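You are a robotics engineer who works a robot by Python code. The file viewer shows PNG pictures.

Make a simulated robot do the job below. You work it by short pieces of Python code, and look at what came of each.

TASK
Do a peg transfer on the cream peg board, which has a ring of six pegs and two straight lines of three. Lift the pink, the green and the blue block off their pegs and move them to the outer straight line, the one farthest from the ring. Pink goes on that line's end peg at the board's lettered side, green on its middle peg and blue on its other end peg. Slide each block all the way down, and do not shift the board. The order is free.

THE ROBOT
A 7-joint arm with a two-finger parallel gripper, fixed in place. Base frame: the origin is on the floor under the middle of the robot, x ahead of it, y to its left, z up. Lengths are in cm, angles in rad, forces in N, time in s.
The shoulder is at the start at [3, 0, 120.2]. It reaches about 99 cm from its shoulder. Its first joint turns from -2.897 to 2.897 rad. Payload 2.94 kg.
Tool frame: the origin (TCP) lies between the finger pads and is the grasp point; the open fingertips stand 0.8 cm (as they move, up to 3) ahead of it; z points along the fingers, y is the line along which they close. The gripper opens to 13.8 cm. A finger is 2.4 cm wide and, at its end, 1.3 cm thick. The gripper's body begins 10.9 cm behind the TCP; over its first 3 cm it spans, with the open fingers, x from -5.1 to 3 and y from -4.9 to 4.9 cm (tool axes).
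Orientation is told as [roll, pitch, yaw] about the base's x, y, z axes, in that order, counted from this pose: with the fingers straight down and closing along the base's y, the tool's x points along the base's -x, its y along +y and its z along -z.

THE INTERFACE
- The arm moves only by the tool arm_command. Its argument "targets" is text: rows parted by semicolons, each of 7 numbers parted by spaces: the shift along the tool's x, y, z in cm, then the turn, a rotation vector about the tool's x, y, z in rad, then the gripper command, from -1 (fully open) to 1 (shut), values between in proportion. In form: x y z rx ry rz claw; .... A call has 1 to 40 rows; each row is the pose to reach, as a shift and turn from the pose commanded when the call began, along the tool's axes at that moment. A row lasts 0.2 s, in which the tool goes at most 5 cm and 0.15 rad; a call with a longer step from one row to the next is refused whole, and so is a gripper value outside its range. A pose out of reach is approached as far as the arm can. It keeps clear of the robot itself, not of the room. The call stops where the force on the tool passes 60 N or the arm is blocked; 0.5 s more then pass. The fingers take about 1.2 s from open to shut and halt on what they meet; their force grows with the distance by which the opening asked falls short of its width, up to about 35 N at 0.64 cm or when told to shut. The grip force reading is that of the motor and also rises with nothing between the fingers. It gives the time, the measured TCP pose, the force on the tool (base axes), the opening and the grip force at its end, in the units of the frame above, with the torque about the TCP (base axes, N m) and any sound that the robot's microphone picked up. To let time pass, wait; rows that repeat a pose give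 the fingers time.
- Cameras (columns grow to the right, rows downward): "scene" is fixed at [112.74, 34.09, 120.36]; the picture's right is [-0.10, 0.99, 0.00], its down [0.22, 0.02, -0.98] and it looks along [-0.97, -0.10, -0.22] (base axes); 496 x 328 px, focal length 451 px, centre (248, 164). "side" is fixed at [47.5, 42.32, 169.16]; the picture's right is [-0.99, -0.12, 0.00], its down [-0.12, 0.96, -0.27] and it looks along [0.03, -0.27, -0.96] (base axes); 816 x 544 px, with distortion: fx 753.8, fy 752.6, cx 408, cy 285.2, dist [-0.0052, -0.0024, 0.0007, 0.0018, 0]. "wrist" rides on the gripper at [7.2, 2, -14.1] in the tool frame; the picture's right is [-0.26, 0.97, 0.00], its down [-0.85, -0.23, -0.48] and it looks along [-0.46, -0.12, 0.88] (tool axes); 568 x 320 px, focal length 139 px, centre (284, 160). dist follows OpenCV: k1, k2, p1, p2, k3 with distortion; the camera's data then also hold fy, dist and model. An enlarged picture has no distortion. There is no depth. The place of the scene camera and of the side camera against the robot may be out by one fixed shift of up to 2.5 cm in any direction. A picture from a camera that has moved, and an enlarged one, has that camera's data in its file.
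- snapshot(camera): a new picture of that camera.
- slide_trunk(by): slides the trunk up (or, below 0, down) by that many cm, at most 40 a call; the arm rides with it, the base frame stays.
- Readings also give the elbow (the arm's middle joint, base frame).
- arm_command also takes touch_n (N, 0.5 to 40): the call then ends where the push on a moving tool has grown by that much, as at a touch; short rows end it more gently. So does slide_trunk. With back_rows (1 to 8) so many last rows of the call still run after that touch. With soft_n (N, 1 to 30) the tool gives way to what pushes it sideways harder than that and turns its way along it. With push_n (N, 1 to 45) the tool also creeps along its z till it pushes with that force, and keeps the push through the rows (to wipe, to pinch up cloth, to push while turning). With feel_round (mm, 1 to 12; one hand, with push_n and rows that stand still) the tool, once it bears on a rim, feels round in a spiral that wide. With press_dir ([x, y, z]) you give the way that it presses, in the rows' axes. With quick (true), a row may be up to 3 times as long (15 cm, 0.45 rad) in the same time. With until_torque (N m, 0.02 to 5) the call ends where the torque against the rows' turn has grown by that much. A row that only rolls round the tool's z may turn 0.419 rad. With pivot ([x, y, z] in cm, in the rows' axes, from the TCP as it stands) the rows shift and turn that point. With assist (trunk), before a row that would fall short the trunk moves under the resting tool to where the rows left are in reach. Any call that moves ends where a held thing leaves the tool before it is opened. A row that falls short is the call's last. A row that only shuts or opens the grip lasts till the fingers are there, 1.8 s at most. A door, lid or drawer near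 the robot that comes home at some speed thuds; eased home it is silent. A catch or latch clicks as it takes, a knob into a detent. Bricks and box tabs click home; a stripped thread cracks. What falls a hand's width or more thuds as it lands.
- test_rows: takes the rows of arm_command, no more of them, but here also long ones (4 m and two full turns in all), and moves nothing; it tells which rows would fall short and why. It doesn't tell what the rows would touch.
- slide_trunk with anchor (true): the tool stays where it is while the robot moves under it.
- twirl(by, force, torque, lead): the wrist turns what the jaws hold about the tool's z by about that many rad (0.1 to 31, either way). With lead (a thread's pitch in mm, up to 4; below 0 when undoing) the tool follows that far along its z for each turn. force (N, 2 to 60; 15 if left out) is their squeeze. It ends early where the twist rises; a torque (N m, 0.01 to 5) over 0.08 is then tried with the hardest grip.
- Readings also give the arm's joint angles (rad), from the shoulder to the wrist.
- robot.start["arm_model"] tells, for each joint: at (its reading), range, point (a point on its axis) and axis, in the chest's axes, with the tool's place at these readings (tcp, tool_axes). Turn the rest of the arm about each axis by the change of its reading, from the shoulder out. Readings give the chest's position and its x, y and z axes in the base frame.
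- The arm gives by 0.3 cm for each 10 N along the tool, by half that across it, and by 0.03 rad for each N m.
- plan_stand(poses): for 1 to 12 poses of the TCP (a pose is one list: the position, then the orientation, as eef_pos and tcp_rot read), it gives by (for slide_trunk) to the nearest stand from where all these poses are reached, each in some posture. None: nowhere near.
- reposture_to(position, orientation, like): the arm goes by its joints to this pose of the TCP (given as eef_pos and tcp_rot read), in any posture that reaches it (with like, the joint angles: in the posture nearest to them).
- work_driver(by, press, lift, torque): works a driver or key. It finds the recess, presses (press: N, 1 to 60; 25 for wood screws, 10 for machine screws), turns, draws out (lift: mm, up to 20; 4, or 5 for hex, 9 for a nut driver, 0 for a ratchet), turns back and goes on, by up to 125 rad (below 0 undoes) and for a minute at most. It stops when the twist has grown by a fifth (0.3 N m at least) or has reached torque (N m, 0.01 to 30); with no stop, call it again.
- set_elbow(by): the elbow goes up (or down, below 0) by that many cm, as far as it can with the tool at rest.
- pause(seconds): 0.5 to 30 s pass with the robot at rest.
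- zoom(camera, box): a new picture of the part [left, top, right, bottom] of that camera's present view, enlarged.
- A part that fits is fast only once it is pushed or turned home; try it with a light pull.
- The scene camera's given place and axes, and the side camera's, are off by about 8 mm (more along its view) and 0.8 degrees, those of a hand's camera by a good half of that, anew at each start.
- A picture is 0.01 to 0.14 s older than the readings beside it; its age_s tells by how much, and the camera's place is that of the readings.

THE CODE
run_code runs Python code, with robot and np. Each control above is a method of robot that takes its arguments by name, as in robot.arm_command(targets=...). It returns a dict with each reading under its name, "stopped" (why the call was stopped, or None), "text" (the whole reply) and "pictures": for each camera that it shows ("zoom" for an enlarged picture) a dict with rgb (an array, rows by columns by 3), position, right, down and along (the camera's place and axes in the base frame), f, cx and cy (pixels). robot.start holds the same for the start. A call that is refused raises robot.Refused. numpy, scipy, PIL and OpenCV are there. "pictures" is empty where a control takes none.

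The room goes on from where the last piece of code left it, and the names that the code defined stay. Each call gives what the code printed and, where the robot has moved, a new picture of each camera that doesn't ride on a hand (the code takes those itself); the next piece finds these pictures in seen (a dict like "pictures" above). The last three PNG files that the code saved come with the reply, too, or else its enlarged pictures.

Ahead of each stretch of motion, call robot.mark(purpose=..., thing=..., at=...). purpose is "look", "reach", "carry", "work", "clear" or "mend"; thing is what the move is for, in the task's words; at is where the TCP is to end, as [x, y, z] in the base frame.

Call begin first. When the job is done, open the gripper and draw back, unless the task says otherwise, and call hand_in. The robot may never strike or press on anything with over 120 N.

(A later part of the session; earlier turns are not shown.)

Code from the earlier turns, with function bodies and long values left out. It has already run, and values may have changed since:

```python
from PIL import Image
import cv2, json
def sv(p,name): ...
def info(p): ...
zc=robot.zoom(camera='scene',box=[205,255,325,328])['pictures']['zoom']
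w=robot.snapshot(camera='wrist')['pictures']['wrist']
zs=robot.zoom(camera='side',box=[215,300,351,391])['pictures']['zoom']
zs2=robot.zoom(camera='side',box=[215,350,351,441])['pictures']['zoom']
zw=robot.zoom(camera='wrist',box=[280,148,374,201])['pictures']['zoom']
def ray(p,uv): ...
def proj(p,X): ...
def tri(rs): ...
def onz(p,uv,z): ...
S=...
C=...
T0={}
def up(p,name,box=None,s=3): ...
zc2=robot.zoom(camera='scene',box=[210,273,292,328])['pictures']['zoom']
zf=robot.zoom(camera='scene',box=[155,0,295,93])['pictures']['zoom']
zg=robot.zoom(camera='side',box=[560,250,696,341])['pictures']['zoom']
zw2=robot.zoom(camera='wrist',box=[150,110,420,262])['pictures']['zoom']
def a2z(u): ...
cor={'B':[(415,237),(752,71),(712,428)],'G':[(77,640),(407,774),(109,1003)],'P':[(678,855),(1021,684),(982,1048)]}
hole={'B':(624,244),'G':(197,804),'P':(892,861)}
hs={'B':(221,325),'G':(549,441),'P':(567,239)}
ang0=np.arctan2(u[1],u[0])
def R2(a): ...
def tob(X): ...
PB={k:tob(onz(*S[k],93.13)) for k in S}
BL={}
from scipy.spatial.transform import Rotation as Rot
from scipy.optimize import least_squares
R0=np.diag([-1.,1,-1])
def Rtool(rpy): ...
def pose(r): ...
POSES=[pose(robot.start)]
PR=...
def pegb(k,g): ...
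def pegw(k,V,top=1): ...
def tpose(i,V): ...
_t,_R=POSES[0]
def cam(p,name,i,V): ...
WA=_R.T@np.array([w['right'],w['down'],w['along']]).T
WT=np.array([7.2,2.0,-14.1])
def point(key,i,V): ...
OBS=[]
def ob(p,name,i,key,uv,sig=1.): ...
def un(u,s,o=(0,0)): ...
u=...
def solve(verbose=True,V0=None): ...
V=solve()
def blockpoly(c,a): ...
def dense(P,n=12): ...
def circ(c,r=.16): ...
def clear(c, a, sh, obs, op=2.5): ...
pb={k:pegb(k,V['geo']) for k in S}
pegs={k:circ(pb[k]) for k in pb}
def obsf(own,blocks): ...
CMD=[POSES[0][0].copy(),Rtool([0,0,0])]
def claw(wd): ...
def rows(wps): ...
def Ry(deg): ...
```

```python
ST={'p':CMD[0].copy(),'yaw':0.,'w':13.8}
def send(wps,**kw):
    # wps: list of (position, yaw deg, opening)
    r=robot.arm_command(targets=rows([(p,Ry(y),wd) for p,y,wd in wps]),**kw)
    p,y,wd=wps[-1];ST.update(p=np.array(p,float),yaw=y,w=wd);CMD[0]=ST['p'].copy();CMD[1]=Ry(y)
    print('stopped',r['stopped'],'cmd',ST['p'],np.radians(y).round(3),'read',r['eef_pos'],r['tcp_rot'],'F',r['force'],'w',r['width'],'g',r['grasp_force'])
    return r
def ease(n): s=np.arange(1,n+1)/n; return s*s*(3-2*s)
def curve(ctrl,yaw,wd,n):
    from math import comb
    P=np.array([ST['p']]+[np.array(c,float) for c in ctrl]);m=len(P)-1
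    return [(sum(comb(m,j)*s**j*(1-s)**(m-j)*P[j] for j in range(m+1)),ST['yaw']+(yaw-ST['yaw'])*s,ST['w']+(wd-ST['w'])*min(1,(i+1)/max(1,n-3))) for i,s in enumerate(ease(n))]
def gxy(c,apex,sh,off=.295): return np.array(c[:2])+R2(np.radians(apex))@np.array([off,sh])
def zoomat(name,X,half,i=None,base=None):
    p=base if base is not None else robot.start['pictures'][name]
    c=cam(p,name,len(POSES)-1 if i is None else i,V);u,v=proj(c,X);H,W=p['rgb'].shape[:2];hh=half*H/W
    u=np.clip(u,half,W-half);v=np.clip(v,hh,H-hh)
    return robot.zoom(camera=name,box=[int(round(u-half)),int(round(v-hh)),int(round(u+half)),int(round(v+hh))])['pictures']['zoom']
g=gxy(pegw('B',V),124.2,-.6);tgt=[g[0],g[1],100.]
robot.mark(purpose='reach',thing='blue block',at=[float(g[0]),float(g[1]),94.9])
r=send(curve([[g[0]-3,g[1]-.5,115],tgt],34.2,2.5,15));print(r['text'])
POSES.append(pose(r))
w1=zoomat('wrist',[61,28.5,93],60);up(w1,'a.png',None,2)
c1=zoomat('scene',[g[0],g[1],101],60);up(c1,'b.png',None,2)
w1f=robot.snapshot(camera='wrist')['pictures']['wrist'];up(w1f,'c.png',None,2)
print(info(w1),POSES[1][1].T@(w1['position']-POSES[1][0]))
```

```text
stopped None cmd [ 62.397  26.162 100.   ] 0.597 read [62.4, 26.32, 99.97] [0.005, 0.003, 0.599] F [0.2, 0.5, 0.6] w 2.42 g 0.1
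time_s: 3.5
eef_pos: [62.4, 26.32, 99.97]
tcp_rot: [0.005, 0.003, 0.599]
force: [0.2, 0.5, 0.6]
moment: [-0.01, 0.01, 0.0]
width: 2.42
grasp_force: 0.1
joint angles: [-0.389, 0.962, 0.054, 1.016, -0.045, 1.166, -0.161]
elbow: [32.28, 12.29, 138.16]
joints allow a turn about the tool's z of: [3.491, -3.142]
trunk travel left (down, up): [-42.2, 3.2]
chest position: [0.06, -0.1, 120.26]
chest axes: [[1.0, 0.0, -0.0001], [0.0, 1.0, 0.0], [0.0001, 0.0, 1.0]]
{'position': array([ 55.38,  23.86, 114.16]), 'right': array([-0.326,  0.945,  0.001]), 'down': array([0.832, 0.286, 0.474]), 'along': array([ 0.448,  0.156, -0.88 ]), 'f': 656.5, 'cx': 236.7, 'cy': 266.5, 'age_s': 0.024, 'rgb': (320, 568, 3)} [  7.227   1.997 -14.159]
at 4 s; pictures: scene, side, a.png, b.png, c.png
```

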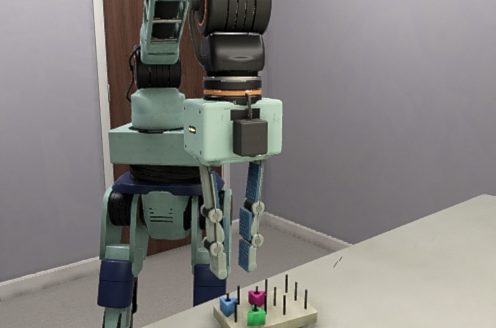

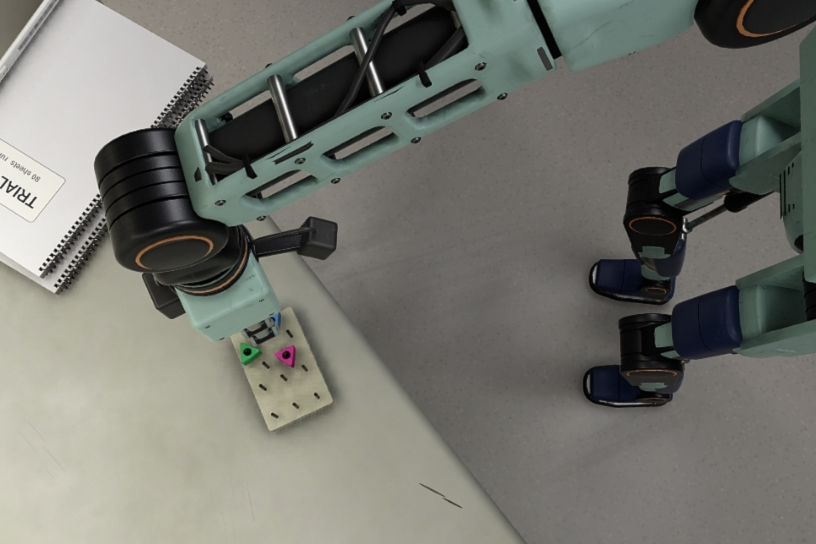

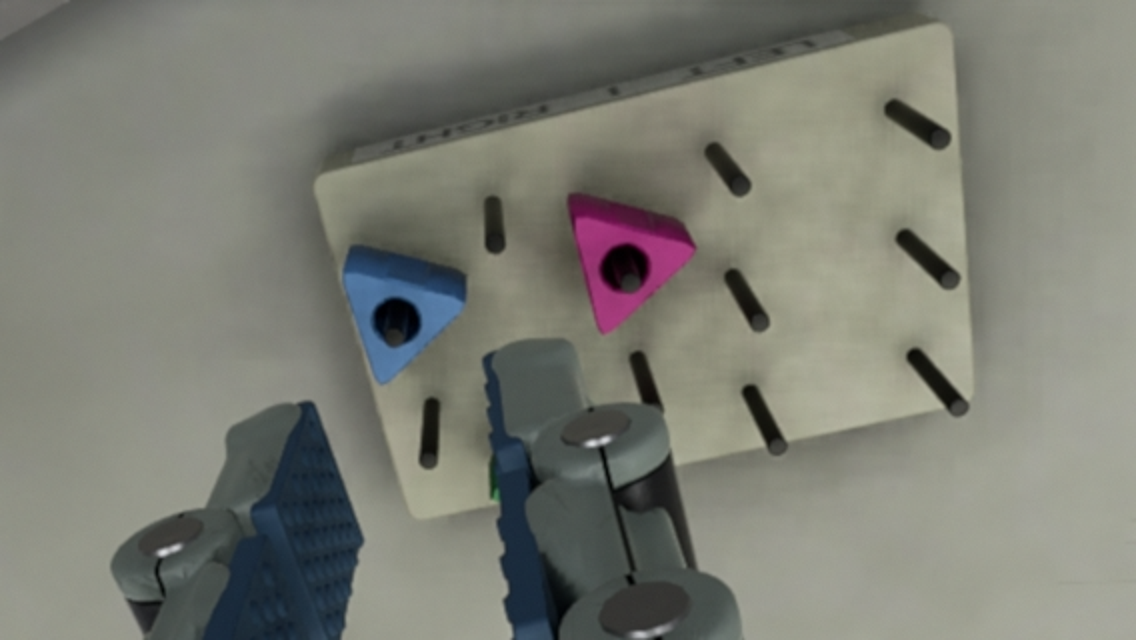

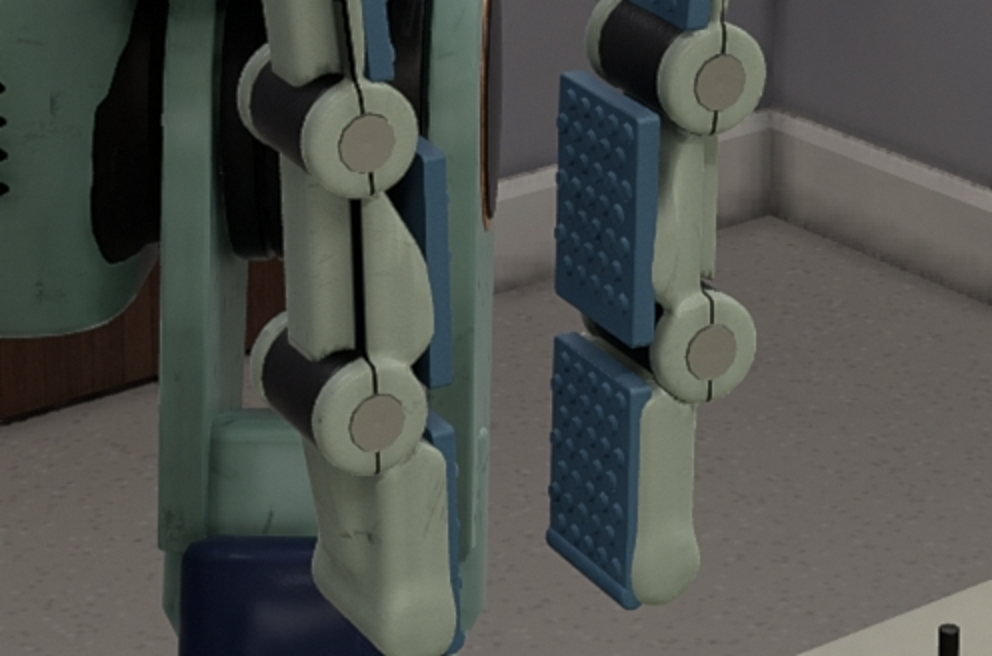

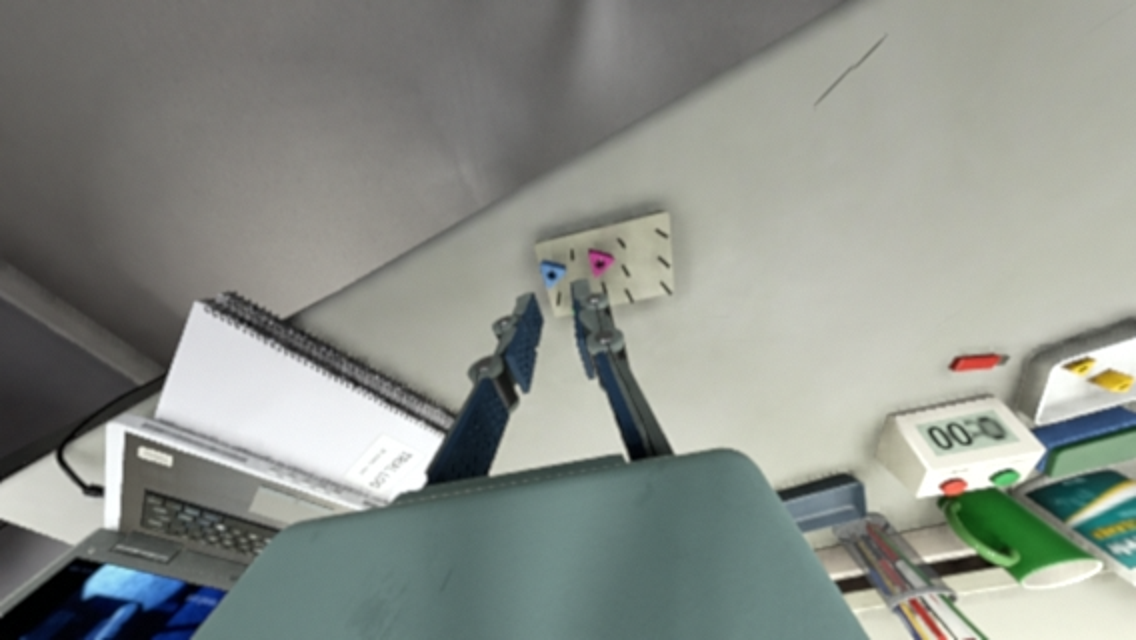

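```python
PR['wrist_t']=([0,0,0],[.5]*3)
PR['dp0']=([0]*6,[.06]*3+[.002]*3);PR['dp1']=([0]*6,[.06]*3+[.002]*3)
PR['f1']=([2.7,-4.5,2.6,-.5,1.22,3.0],[2,2,2,2,.1,.3])
for k,u in {'O1':(939,138),'O2':(949,279),'O3':(958,406),'I1':(740,186),'I2':(760,322),'I3':(777,446),'R1':(495,244),'P':(630,282),'R3':(429,460),'B':(393,337)}.items(): ob(w1,'wrist',1,('peg',k,1),un(u,2),.6)
for k,u in {'O1':(894,108),'O2':(905,238),'O3':(915,357),'I1':(713,151),'I2':(732,277),'I3':(750,392),'R1':(493,204),'R3':(431,405),'R2':(638,359)}.items(): ob(w1,'wrist',1,('peg',k,0),un(u,2),1)
for key,u in [(('pu','f1',1,1),(645,607)),(('pl','f1',1,1),(595,428)),(('pl','f1',1,-1),(171,536)),(('tip','f1',1,-1),(312,402)),(('tip','f1',-1,-1),(364,541)),(('tip','f1',1,1),(484,357))]: ob(w1,'wrist',1,key,un(u,2),1 if key[0]!='tip' else 2)
for key,u in [(('pu','f1',-1,-1),(367,143)),(('pl','f1',-1,-1),(378,423)),(('pu','f1',-1,1),(720,82)),(('pl','f1',-1,1),(712,351)),(('tip','f1',-1,1),(626,608)),(('tip','f1',1,1),(547,541))]: ob(c1,'scene',1,key,un(u,2),.7 if key[0]!='tip' else 2)
V=solve(V0=V)
for k in ['G','P','B','O1','O2','O3']: print(k,pegw(k,V))
c1b=zoomat('scene',[62,27,95],60);up(c1b,'b.png',None,2)
s1=zoomat('side',[62,28,97],68);up(s1,'a.png',None,1)
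```

```text
shift [-1.116 -1.174  0.283] +- [0.446 0.363 0.461]
scene_t [-0.071 -0.092  0.345] +- [0.456 0.36  0.412]
scene_r [ 0.006  0.005 -0.005] +- [0.002 0.003 0.002]
side_t [-0.137 -0.081 -0.777] +- [0.413 0.36  0.459]
side_r [0.001 0.004 0.   ] +- [0.002 0.004 0.003]
wrist_t [ 0.352  0.858 -0.427] +- [0.055 0.034 0.151]
wrist_r [-0.004  0.005  0.007] +- [0.002 0.002 0.002]
board [58.152 33.883 91.219  0.562] +- [0.061 0.062 0.162 0.002]
geo [2.307 3.108 7.064 2.306 2.516] +- [0.01  0.014 0.026 0.009 0.024]
pin [1.332 1.336] +- [0.036 0.031]
f0 [ 8.384 -6.808  8.286 -2.813  6.968  0.847] +- [0.03  0.144 0.029 0.144 0.042 0.13 ]
padw [1.172] +- [0.023]
fs [-0.     0.001  0.   ] +- [0.003 0.003 0.003]
dp0 [-0.003  0.023 -0.003 -0.    -0.001  0.001] +- [0.056 0.052 0.055 0.002 0.002 0.002]
dp1 [ 0.006 -0.021  0.002 -0.001  0.    -0.   ] +- [0.056 0.052 0.055 0.002 0.002 0.002]
f1 [ 2.711 -4.698  2.605 -0.704  1.277  2.969] +- [0.017 0.143 0.015 0.143 0.027 0.142]
rms 0.41394306635757677
G [63.869 29.136 93.735]
P [59.878 28.981 93.735]
B [62.008 25.602 93.735]
O1 [56.2   32.652 93.735]
O2 [58.152 33.883 93.735]
O3 [60.104 35.113 93.735]
at 4 s; pictures: b.png, a.png
```

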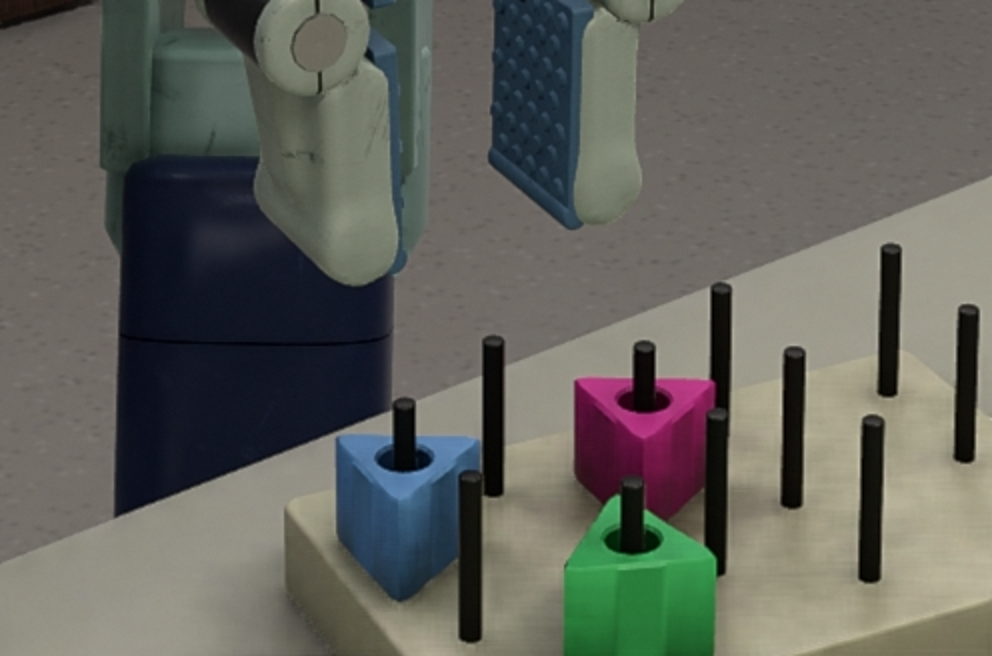

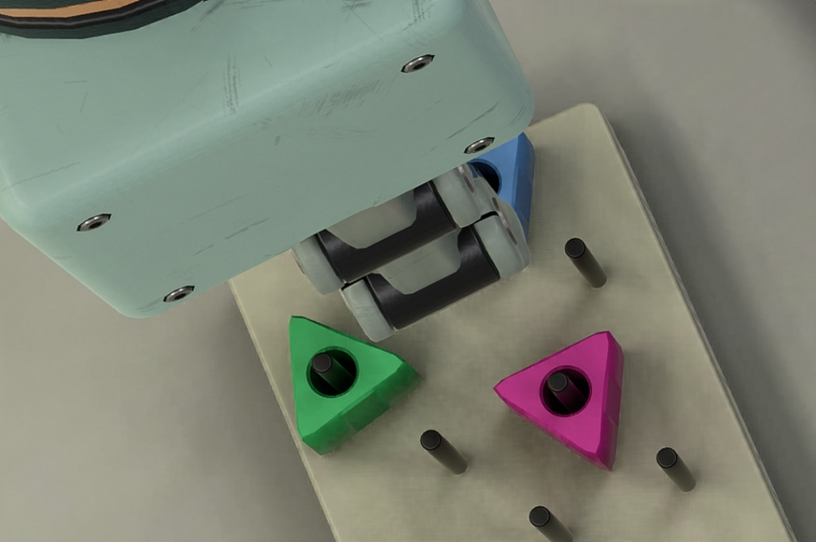

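```python
def overlay(p,name,i,fn,pts,s=2):
    im=cv2.resize(np.ascontiguousarray(p['rgb']),None,fx=s,fy=s,interpolation=cv2.INTER_CUBIC);c=cam(p,name,i,V)
    for X,col in pts:
        u=(proj(c,X)+.5)*s-.5;cv2.drawMarker(im,(int(round(u[0])),int(round(u[1]))),col,cv2.MARKER_CROSS,7,1)
    Image.fromarray(im).save(fn)
def marks(i,f='f1'):
    return [(pegw(k,V),(255,255,0)) for k in S]+[(point((a,f,sx,sy),i,V),(255,0,0)) for a in ('pl','tip') for sx in (1,-1) for sy in (1,-1)]
def look(X,extra=[],f='f1'):
    i=len(POSES)-1
    a=zoomat('wrist',X,48);overlay(a,'wrist',i,'a.png',marks(i,f)+extra)
    b=zoomat('scene',np.array(X)+[0,0,1],48);overlay(b,'scene',i,'b.png',marks(i,f)+extra)
    print('tcp from cam',a['position']-POSES[i][1]@WT)
    return a,b
OFF=np.array([0,.13,-.02])
g=gxy(pegw('B',V),124.2,-.6);want=np.array([g[0],g[1],94.8]);tgt=want-OFF;print(want)
robot.mark(purpose='reach',thing='blue block',at=want.tolist())
r=send(curve([tgt+[0,0,3.5],tgt+[0,0,1.7],tgt],34.2,2.5,10),touch_n=4)
POSES.append(pose(r));w2,c2=look(pegw('B',V))
```

```text
[62.338 26.184 94.8  ]
stopped None cmd [62.338 26.054 94.82 ] 0.597 read [62.31, 26.06, 94.81] [0.003, 0.003, 0.599] F [0.0, -1.0, -0.6] w 2.42 g 0.1
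tcp from cam [62.325 25.969 94.673]
at 6 s; pictures: scene, side, a.png, b.png
```

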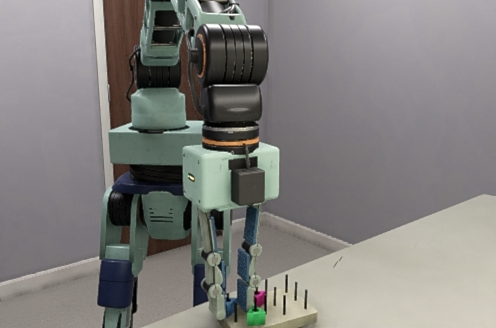

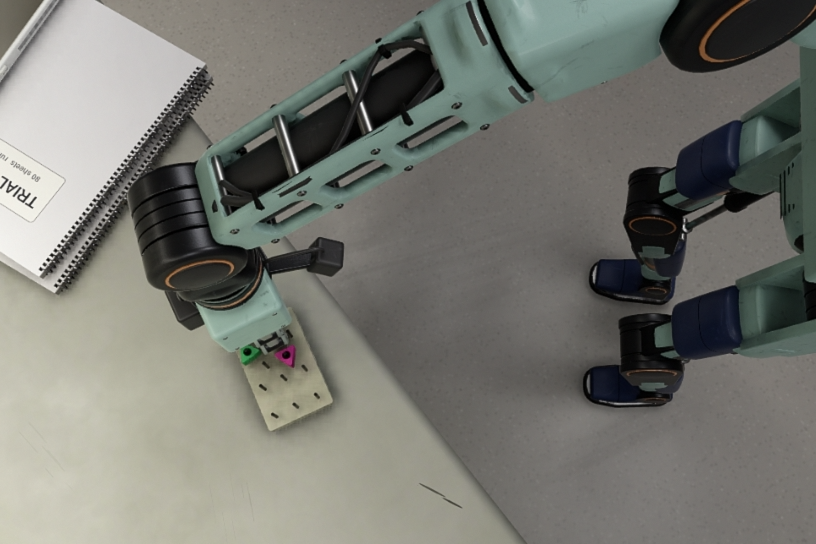

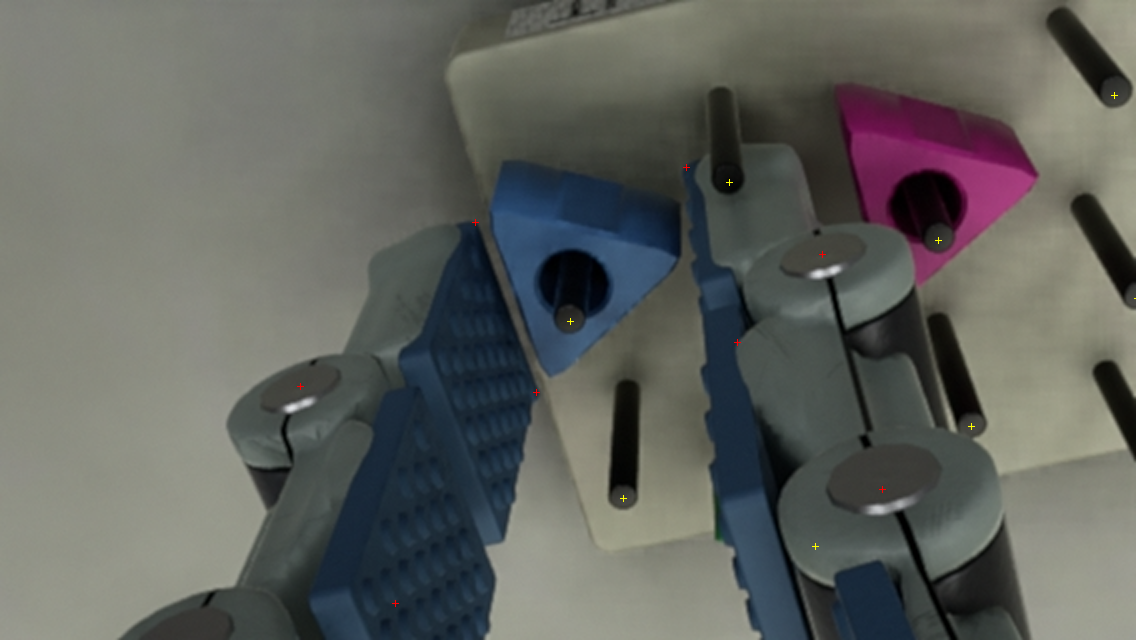

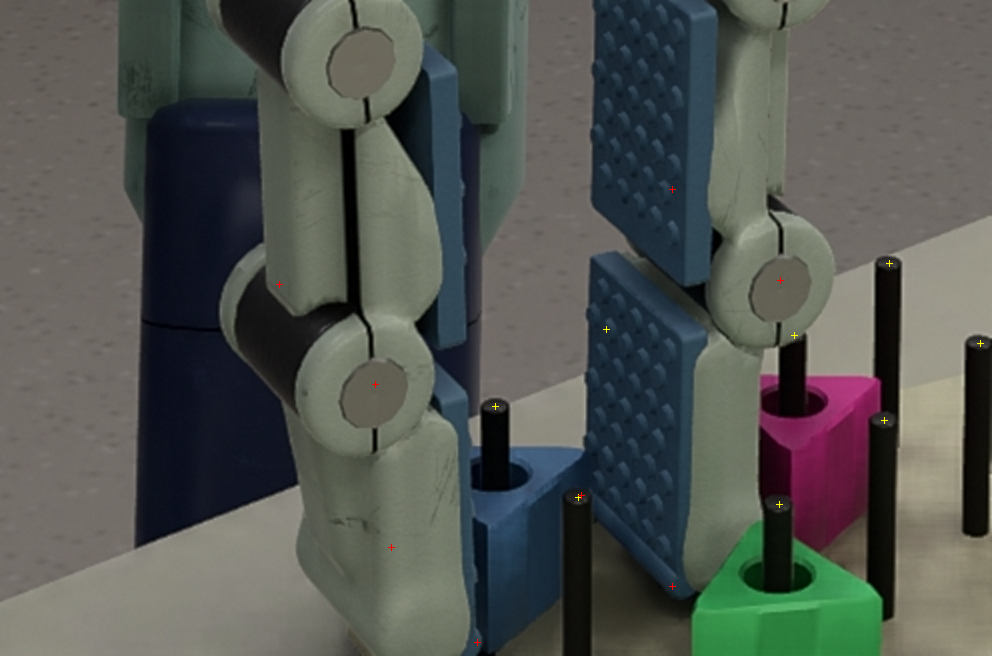

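```python
robot.mark(purpose='reach',thing='blue block',at=ST['p'].tolist())
r=send([(ST['p'],34.2,2.05),(ST['p'],34.2,1.5)])
if r['grasp_force']>6 and 1.5<r['width']<2.1:
    tgt=ST['p']+[0,0,3.6]
    robot.mark(purpose='carry',thing='blue block',at=tgt.tolist())
    r=send(curve([tgt],34.2,1.5,7))
POSES.append(pose(r));w3,c3=look(ST['p']-[0,0,3.7])
```

```text
stopped None cmd [62.338 26.054 94.82 ] 0.597 read [62.24, 26.05, 94.85] [0.003, 0.003, 0.599] F [0.6, 1.2, 0.3] w 1.94 g 20.0
stopped None cmd [62.338 26.054 98.42 ] 0.597 read [62.3, 26.15, 98.36] [0.005, 0.003, 0.599] F [-0.5, 0.0, 0.1] w 1.94 g 20.0
tcp from cam [62.229 26.142 98.379]
at 9 s; pictures: scene, side, a.png, b.png
```

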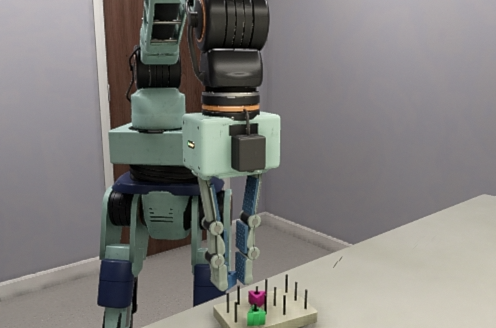

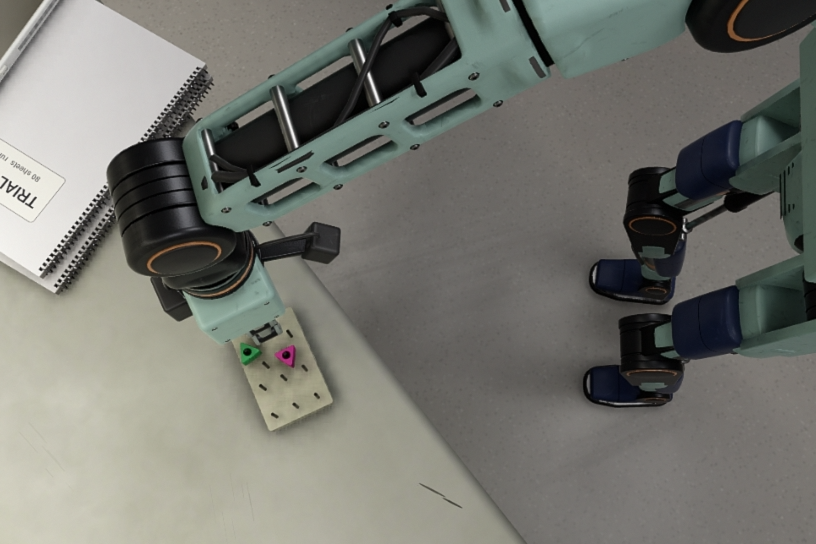

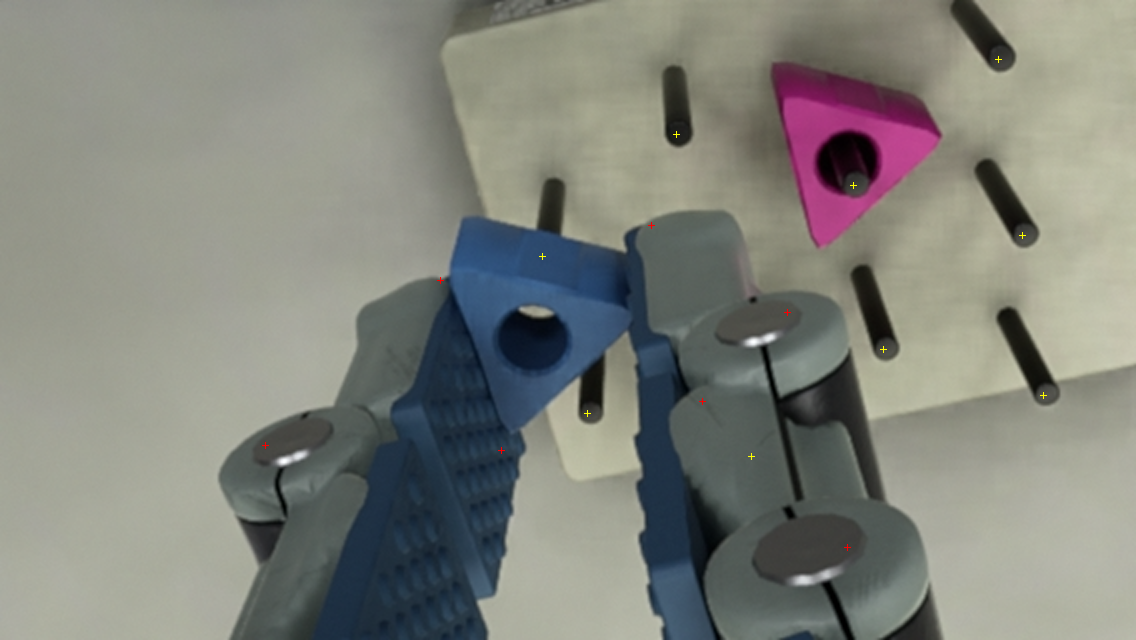

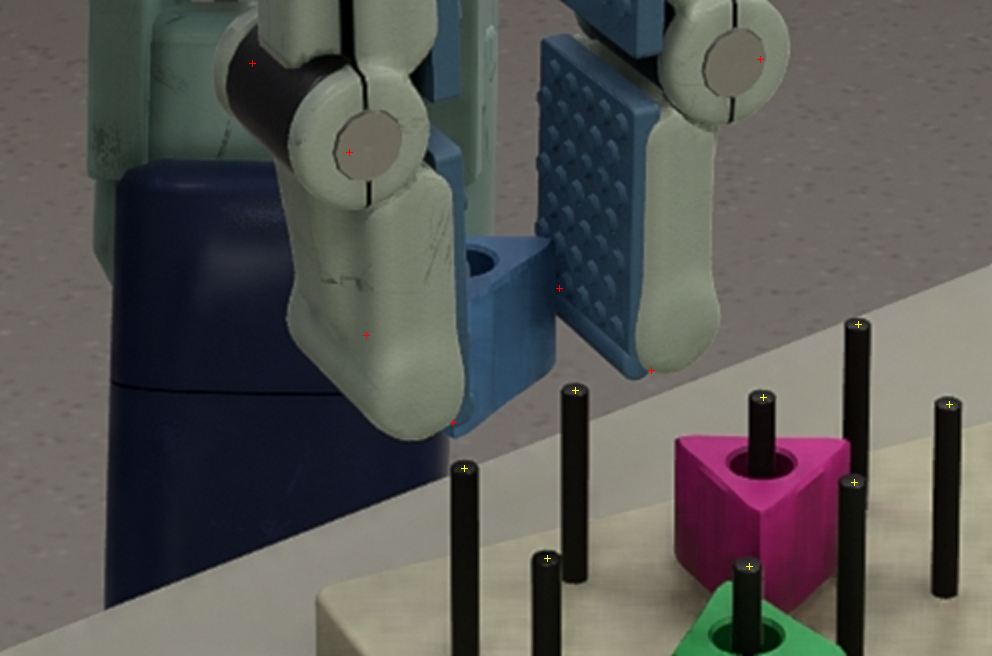

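```python
def newdp(i): PR['dp%d'%i]=([0]*6,[.06]*3+[.002]*3)
newdp(2);newdp(3)
PR['f2']=([2.4,-4.5,2.3,-.5,.97,3.0],[2,2,2,2,.1,.3])
for k,u in {'R1':(729,179),'P':(939,238),'B':(569,318),'R3':(623,497),'R2':(972,424),'I1':(1116,92)}.items(): ob(w2,'wrist',2,('peg',k,1),un(u,2),.7)
for key,u in [(('pu','f1',1,1),(884,478)),(('pl','f1',1,1),(823,255)),(('pl','f1',1,-1),(300,387))]: ob(w2,'wrist',2,key,un(u,2),1)
for key,u in [(('pu','f1',-1,-1),(361,63)),(('pl','f1',-1,-1),(374,393)),(('pl','f1',-1,1),(780,289))]: ob(c2,'scene',2,key,un(u,2),.7)
for k,u in {'R1':(679,133),'P':(856,184),'R3':(591,412),'R2':(887,348),'I1':(1002,58),'I2':(1026,234),'I3':(1047,393)}.items(): ob(w3,'wrist',3,('peg',k,1),un(u,2),.7)
for key,u in [(('pu','f2',1,1),(809,548)),(('pl','f2',1,1),(758,323)),(('pl','f2',1,-1),(293,441))]: ob(w3,'wrist',3,key,un(u,2),1)
for key,u in [(('pl','f2',-1,-1),(369,145)),(('pl','f2',-1,1),(735,62))]: ob(c3,'scene',3,key,un(u,2),.7)
V=solve(False,V)
def intool(p,i,uv,z):
    o,d=ray(cam(p,'wrist',i,V),uv);t,R=tpose(i,V);o=R.T@(o-t);d=R.T@d;return o+d*(z-o[2])/d[2]
print(V['board'],V['dp2'],V['dp3'],V['f1'])
zt=tpose(2,V)[0][2]-(V['board'][2]+1.68)
H=intool(w3,3,un((533,340),2),zt);print('hole',H)
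print([intool(w3,3,un(u,2),zt) for u in [(451,272),(631,316),(512,431)]],intool(w3,3,un((463,217),2),zt+1.68))
def over(k,H,yaw,gap):
    return pegw(k,V)+[0,0,gap]-Ry(yaw)@(H+[0,0,1.68])
OFF=np.array([-.04,.08,-.04])
want=over('O3',H,52.2,.4);tgt=want-OFF;print(want)
robot.mark(purpose='carry',thing='blue block',at=(want-[0,0,2.9]).tolist())
r=send(curve([(ST['p']+tgt)/2+[0,0,.8],tgt+[0,0,1.0],tgt],52.2,1.5,10))
POSES.append(pose(r));i=len(POSES)-1;t,R=POSES[i]
w4,c4=look(pegw('O3',V)+[-1,-.5,0],[(t+R@H,(0,255,0)),(t+R@(H+[0,0,1.68]),(0,255,255))],'f2')
```

```text
[58.123 33.872 91.257  0.563] [ 0.022  0.019 -0.036  0.    -0.    -0.   ] [ 0.004 -0.029  0.008 -0.    -0.    -0.   ] [ 2.71  -4.676  2.604 -0.687  1.274  2.968]
hole [ 0.625 -0.244  1.837]
[array([ 1.64 , -0.862,  1.837]), array([0.613, 0.884, 1.837]), array([-0.403, -0.815,  1.837])] [ 1.657 -0.885  3.517]
[60.26  35.743 97.684]
stopped None cmd [60.3   35.663 97.724] 0.911 read [60.27, 35.82, 97.86] [0.002, 0.003, 0.911] F [0.5, -0.1, -0.5] w 1.94 g 20.2
tcp from cam [60.395 35.707 97.624]
at 12 s; pictures: scene, side, a.png, b.png
```

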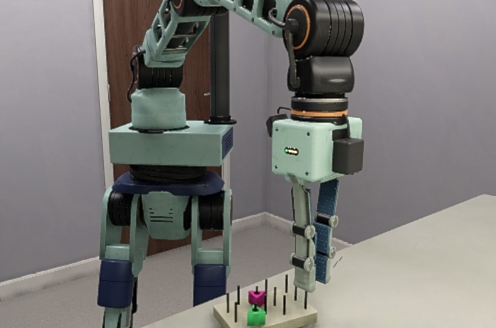

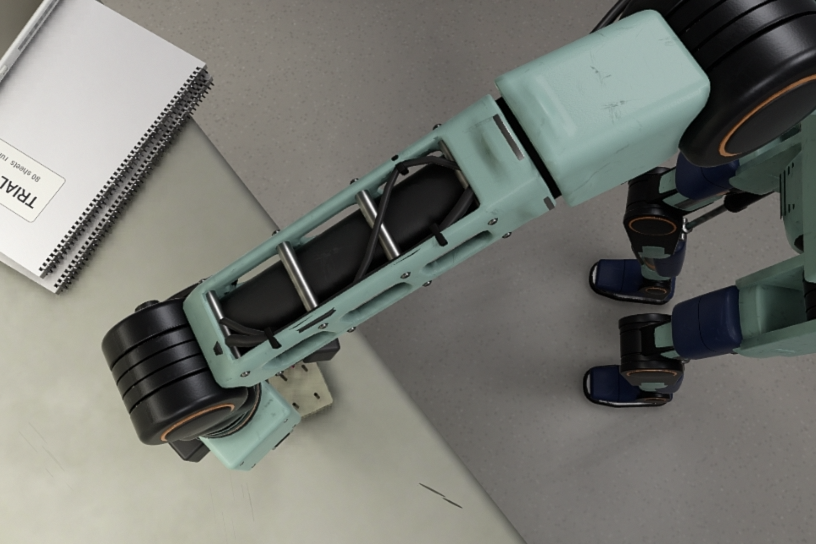

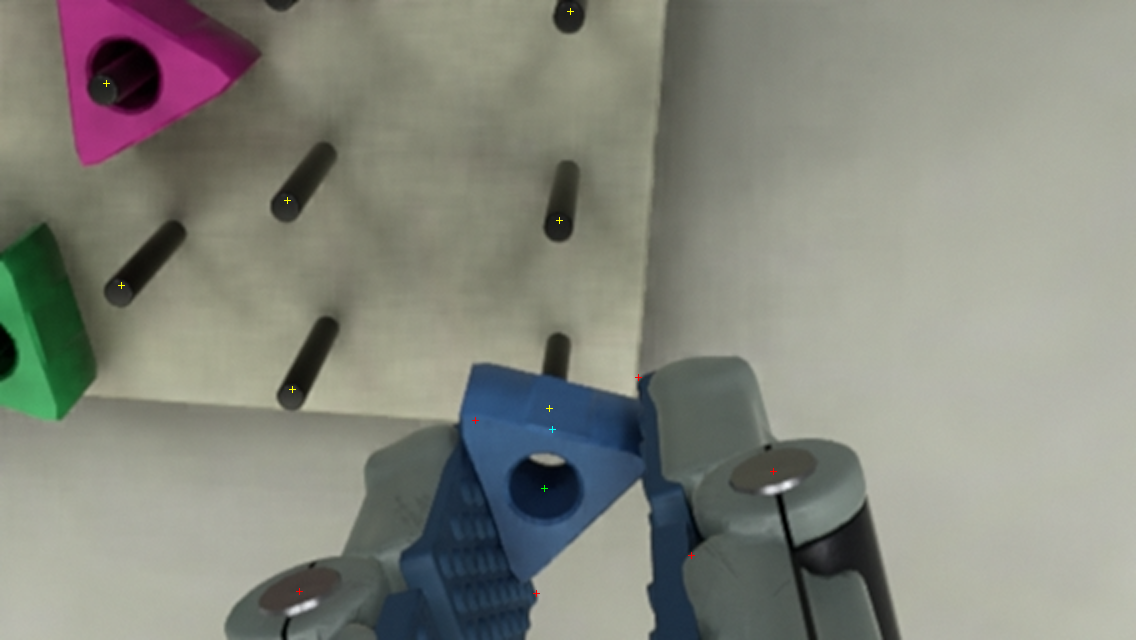

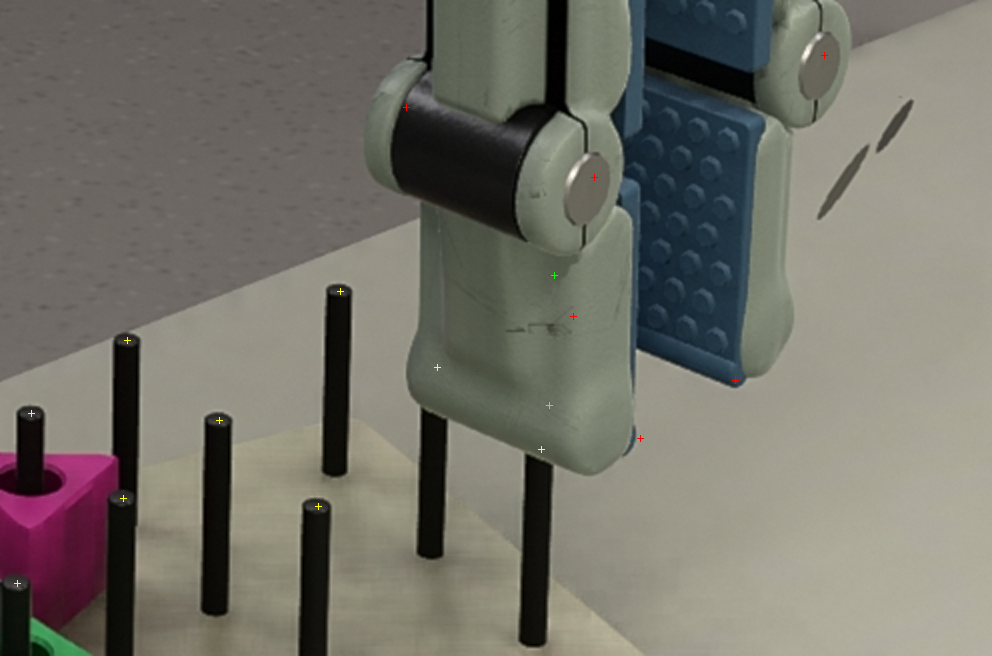

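```python
newdp(4)
for k,u in {'O1':(569,17),'O2':(559,227),'P':(102,89),'R2':(118,292),'I2':(285,207),'I3':(290,396)}.items(): ob(w4,'wrist',4,('peg',k,1),un(u,2),.7)
ob(w4,'wrist',4,('peg','O3',0),un((558,345),2),1)
for key,u in [(('pl','f2',1,1),(772,470)),(('pl','f2',1,-1),(301,590))]: ob(w4,'wrist',4,key,un(u,2),1)
for key,u in [(('pl','f2',-1,-1),(588,189)),(('pl','f2',-1,1),(820,66))]: ob(c4,'scene',4,key,un(u,2),.7)
V=solve(False,V);t,R=tpose(4,V);print(V['board'],t,V['dp4'])
err=pegw('O3',V)-(t+R@(H+[0,0,1.68]));print(err)
```

```text
[58.139 33.886 91.269  0.562] [60.248 35.799 97.76 ] [-0.022 -0.021 -0.1    0.001  0.    -0.001]
[ 0.042 -0.041 -0.464]
at 12 s; pictures: none, as the robot has not moved
```

```python
tgt=ST['p']+[.04,0,-3.0]
robot.mark(purpose='carry',thing='blue block',at=tgt.tolist())
r=send(curve([tgt],52.2,1.5,10),touch_n=5);print(r['text'])
POSES.append(pose(r));i=len(POSES)-1;t,R=POSES[i]
w5,c5=look(pegw('O3',V)+[-.5,-.3,-1],[(pegw('O3',V,0)+[0,0,1.68],(0,255,0))],'f2')
```

```text
stopped None cmd [60.34  35.663 94.724] 0.911 read [60.36, 35.67, 94.92] [0.002, 0.003, 0.913] F [0.3, -0.1, 2.5] w 1.94 g 20.3
time_s: 13.8
eef_pos: [60.36, 35.67, 94.92]
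tcp_rot: [0.002, 0.003, 0.913]
force: [0.3, -0.1, 2.5]
moment: [0.0, 0.02, -0.02]
width: 1.94
grasp_force: 20.3
joint angles: [-0.51, 1.131, 0.113, 0.84, -0.11, 1.178, -0.311]
elbow: [32.59, 17.01, 132.39]
joints allow a turn about the tool's z of: [3.665, -2.967]
trunk travel left (down, up): [-42.2, 3.2]
chest position: [0.03, -0.11, 120.27]
chest axes: [[1.0, 0.0, 0.0002], [0.0, 1.0, 0.0001], [-0.0002, -0.0001, 1.0]]
tcp from cam [60.346 35.669 94.764]
at 14 s; pictures: scene, side, a.png, b.png
```

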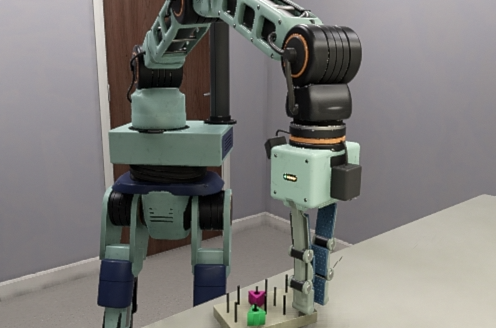

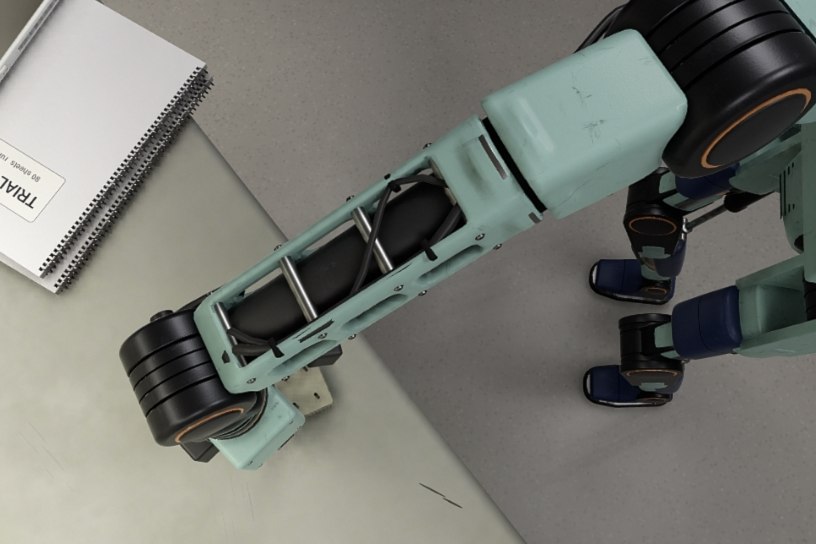

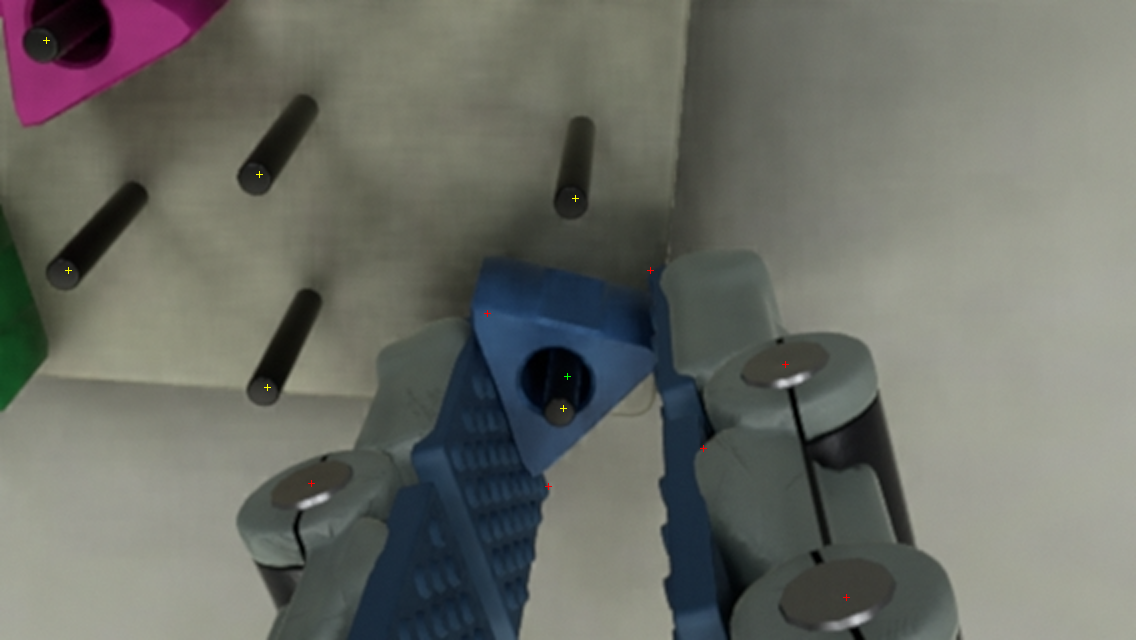

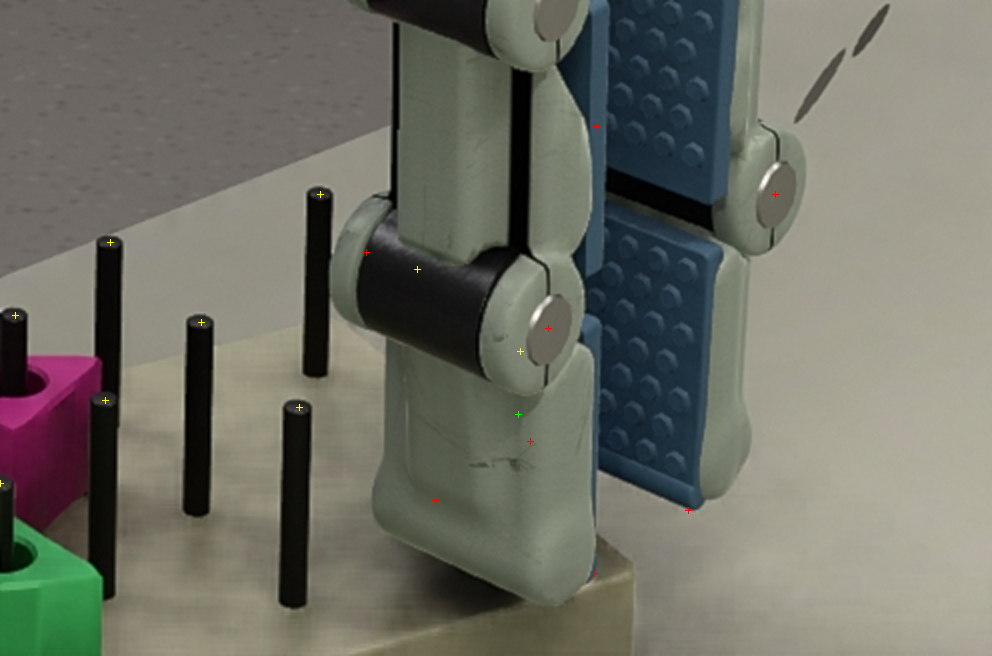

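```python
p0=ST['p'].copy()
robot.mark(purpose='clear',thing='blue block',at=(p0+[0,0,2.8]).tolist())
r=send([(p0,52.2,2.5)]+[(p0+[0,0,2.8*s],52.2,2.5) for s in ease(5)])
g=gxy(pegw('G',V),198.2,.71,.25);want=np.array([g[0],g[1],97.3]);OFF=np.array([-.02,.04,0]);tgt=want-OFF;print(want)
robot.mark(purpose='reach',thing='green block',at=[float(g[0]),float(g[1]),94.8])
r=send(curve([ST['p']+[0,0,1.6],tgt+[0,0,1.8],tgt],108.2,2.5,12))
POSES.append(pose(r));w6,c6=look(pegw('G',V)+[-1,0,0])
```

```text
stopped None cmd [60.34  35.663 97.524] 0.911 read [60.31, 35.75, 97.6] [0.002, 0.001, 0.913] F [0.0, 0.6, -0.3] w 2.49 g 0.1
[63.833 28.392 97.3  ]
stopped None cmd [63.853 28.352 97.3  ] 1.888 read [63.86, 28.45, 97.29] [0.004, -0.004, 1.889] F [1.1, -0.2, -0.2] w 2.49 g 0.2
tcp from cam [63.846 28.37  97.271]
at 19 s; pictures: scene, side, a.png, b.png
```

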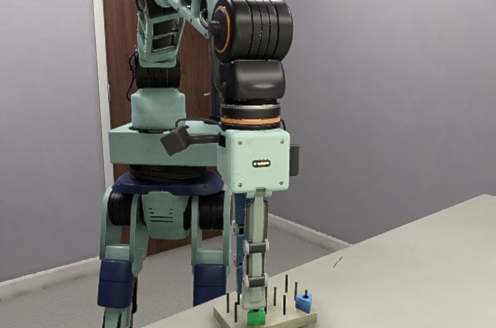

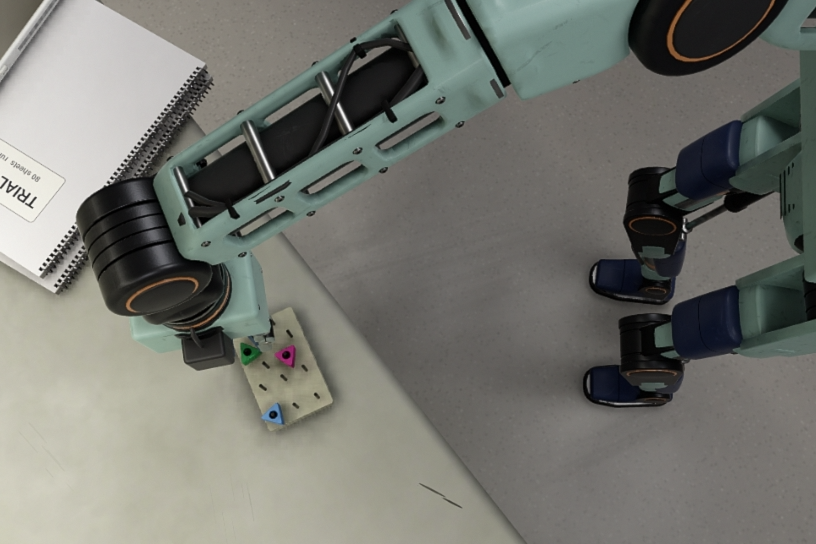

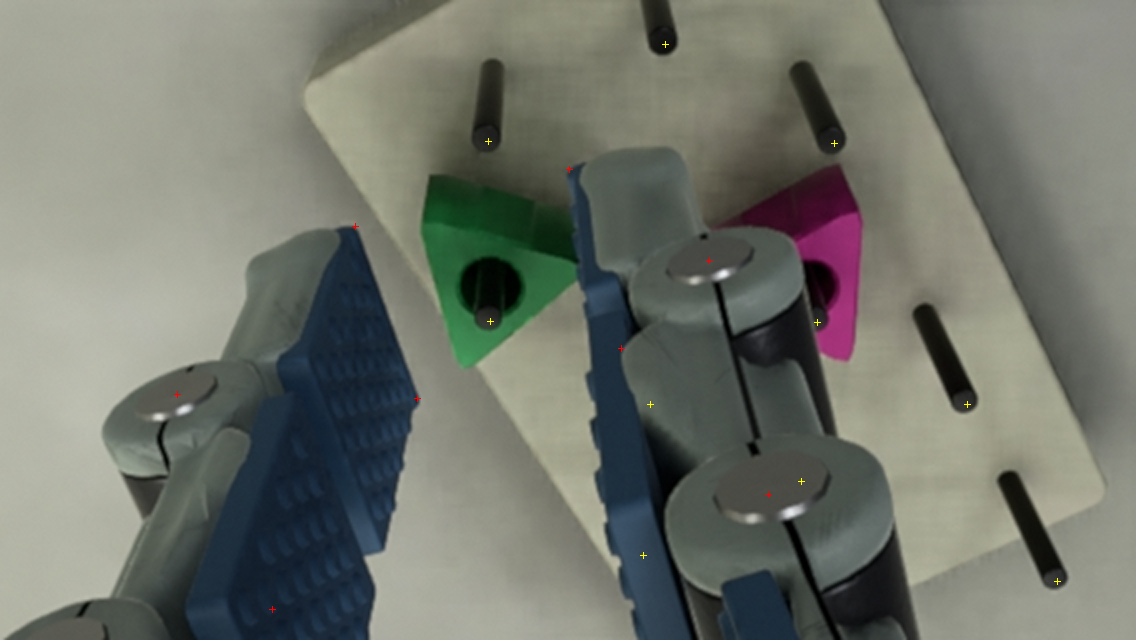

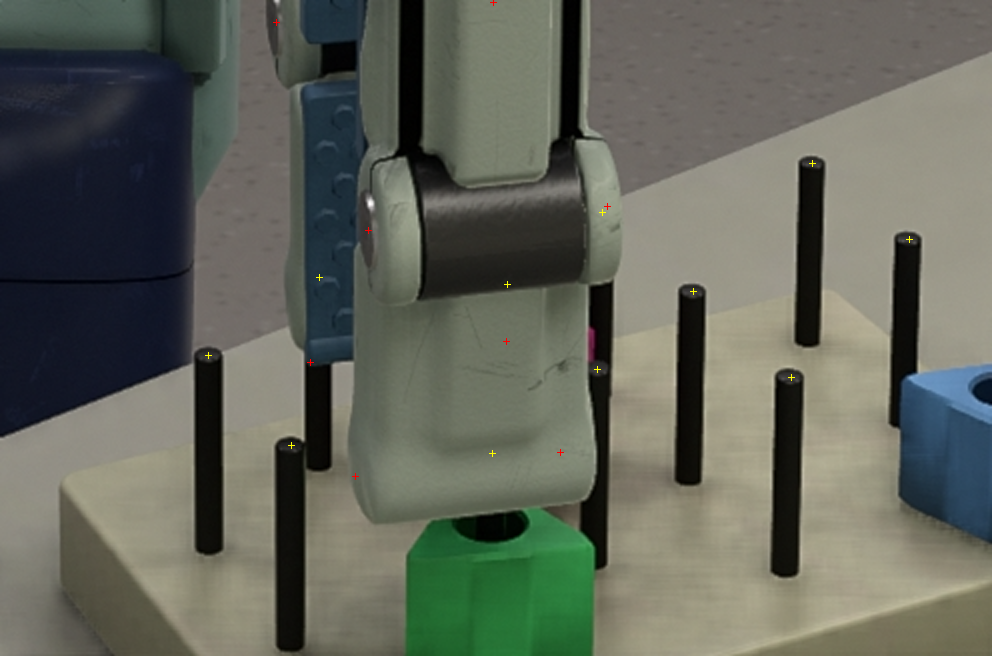

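```python
newdp(6)
for k,u in {'B':(663,40),'R3':(486,138),'R1':(832,140),'G':(488,318),'I1':(965,401),'O1':(1056,578)}.items(): ob(w6,'wrist',6,('peg',k,1),un(u,2),.7)
for k,u in {'R3':(491,71),'R1':(802,72),'I1':(924,314),'O1':(1008,481)}.items(): ob(w6,'wrist',6,('peg',k,0),un(u,2),1)
ob(c6,'scene',6,('pl','f1',1,-1),un((367,231),2),2)
V=solve(False,V);t,R=tpose(6,V);print(V['board'],t,V['dp6'])
def rel(X,i): t,R=tpose(i,V); return R.T@(X-t)
for k in ['G','R3','R2','P']: print(k,rel(pegw(k,V),6))
cs=cam(zs,'side',0,V)
for k in 'GP': print(k,[rel(onz(cs,a2z(q),V['board'][2]+1.68),6) for q in cor[k]])
s6=robot.zoom(camera='side',box=[210,295,350,440])['pictures']['zoom'];sv(s6,'a.png')
```

```text
[58.145 33.882 91.267  0.562] [63.845 28.476 97.293] [-0.015  0.026  0.003  0.     0.    -0.   ]
G [-0.611 -0.233  3.517]
R3 [1.602 0.402 3.51 ]
R2 [-2.268  1.366  3.531]
P [-1.711  3.6    3.539]
G [array([ 0.463, -0.774,  4.34 ]), array([-0.676,  0.964,  4.353]), array([-1.651, -0.884,  4.349])]
P [array([-1.441,  2.409,  4.363]), array([-0.845,  4.478,  4.369]), array([-2.874,  3.933,  4.375])]
at 19 s; pictures: a.png
```

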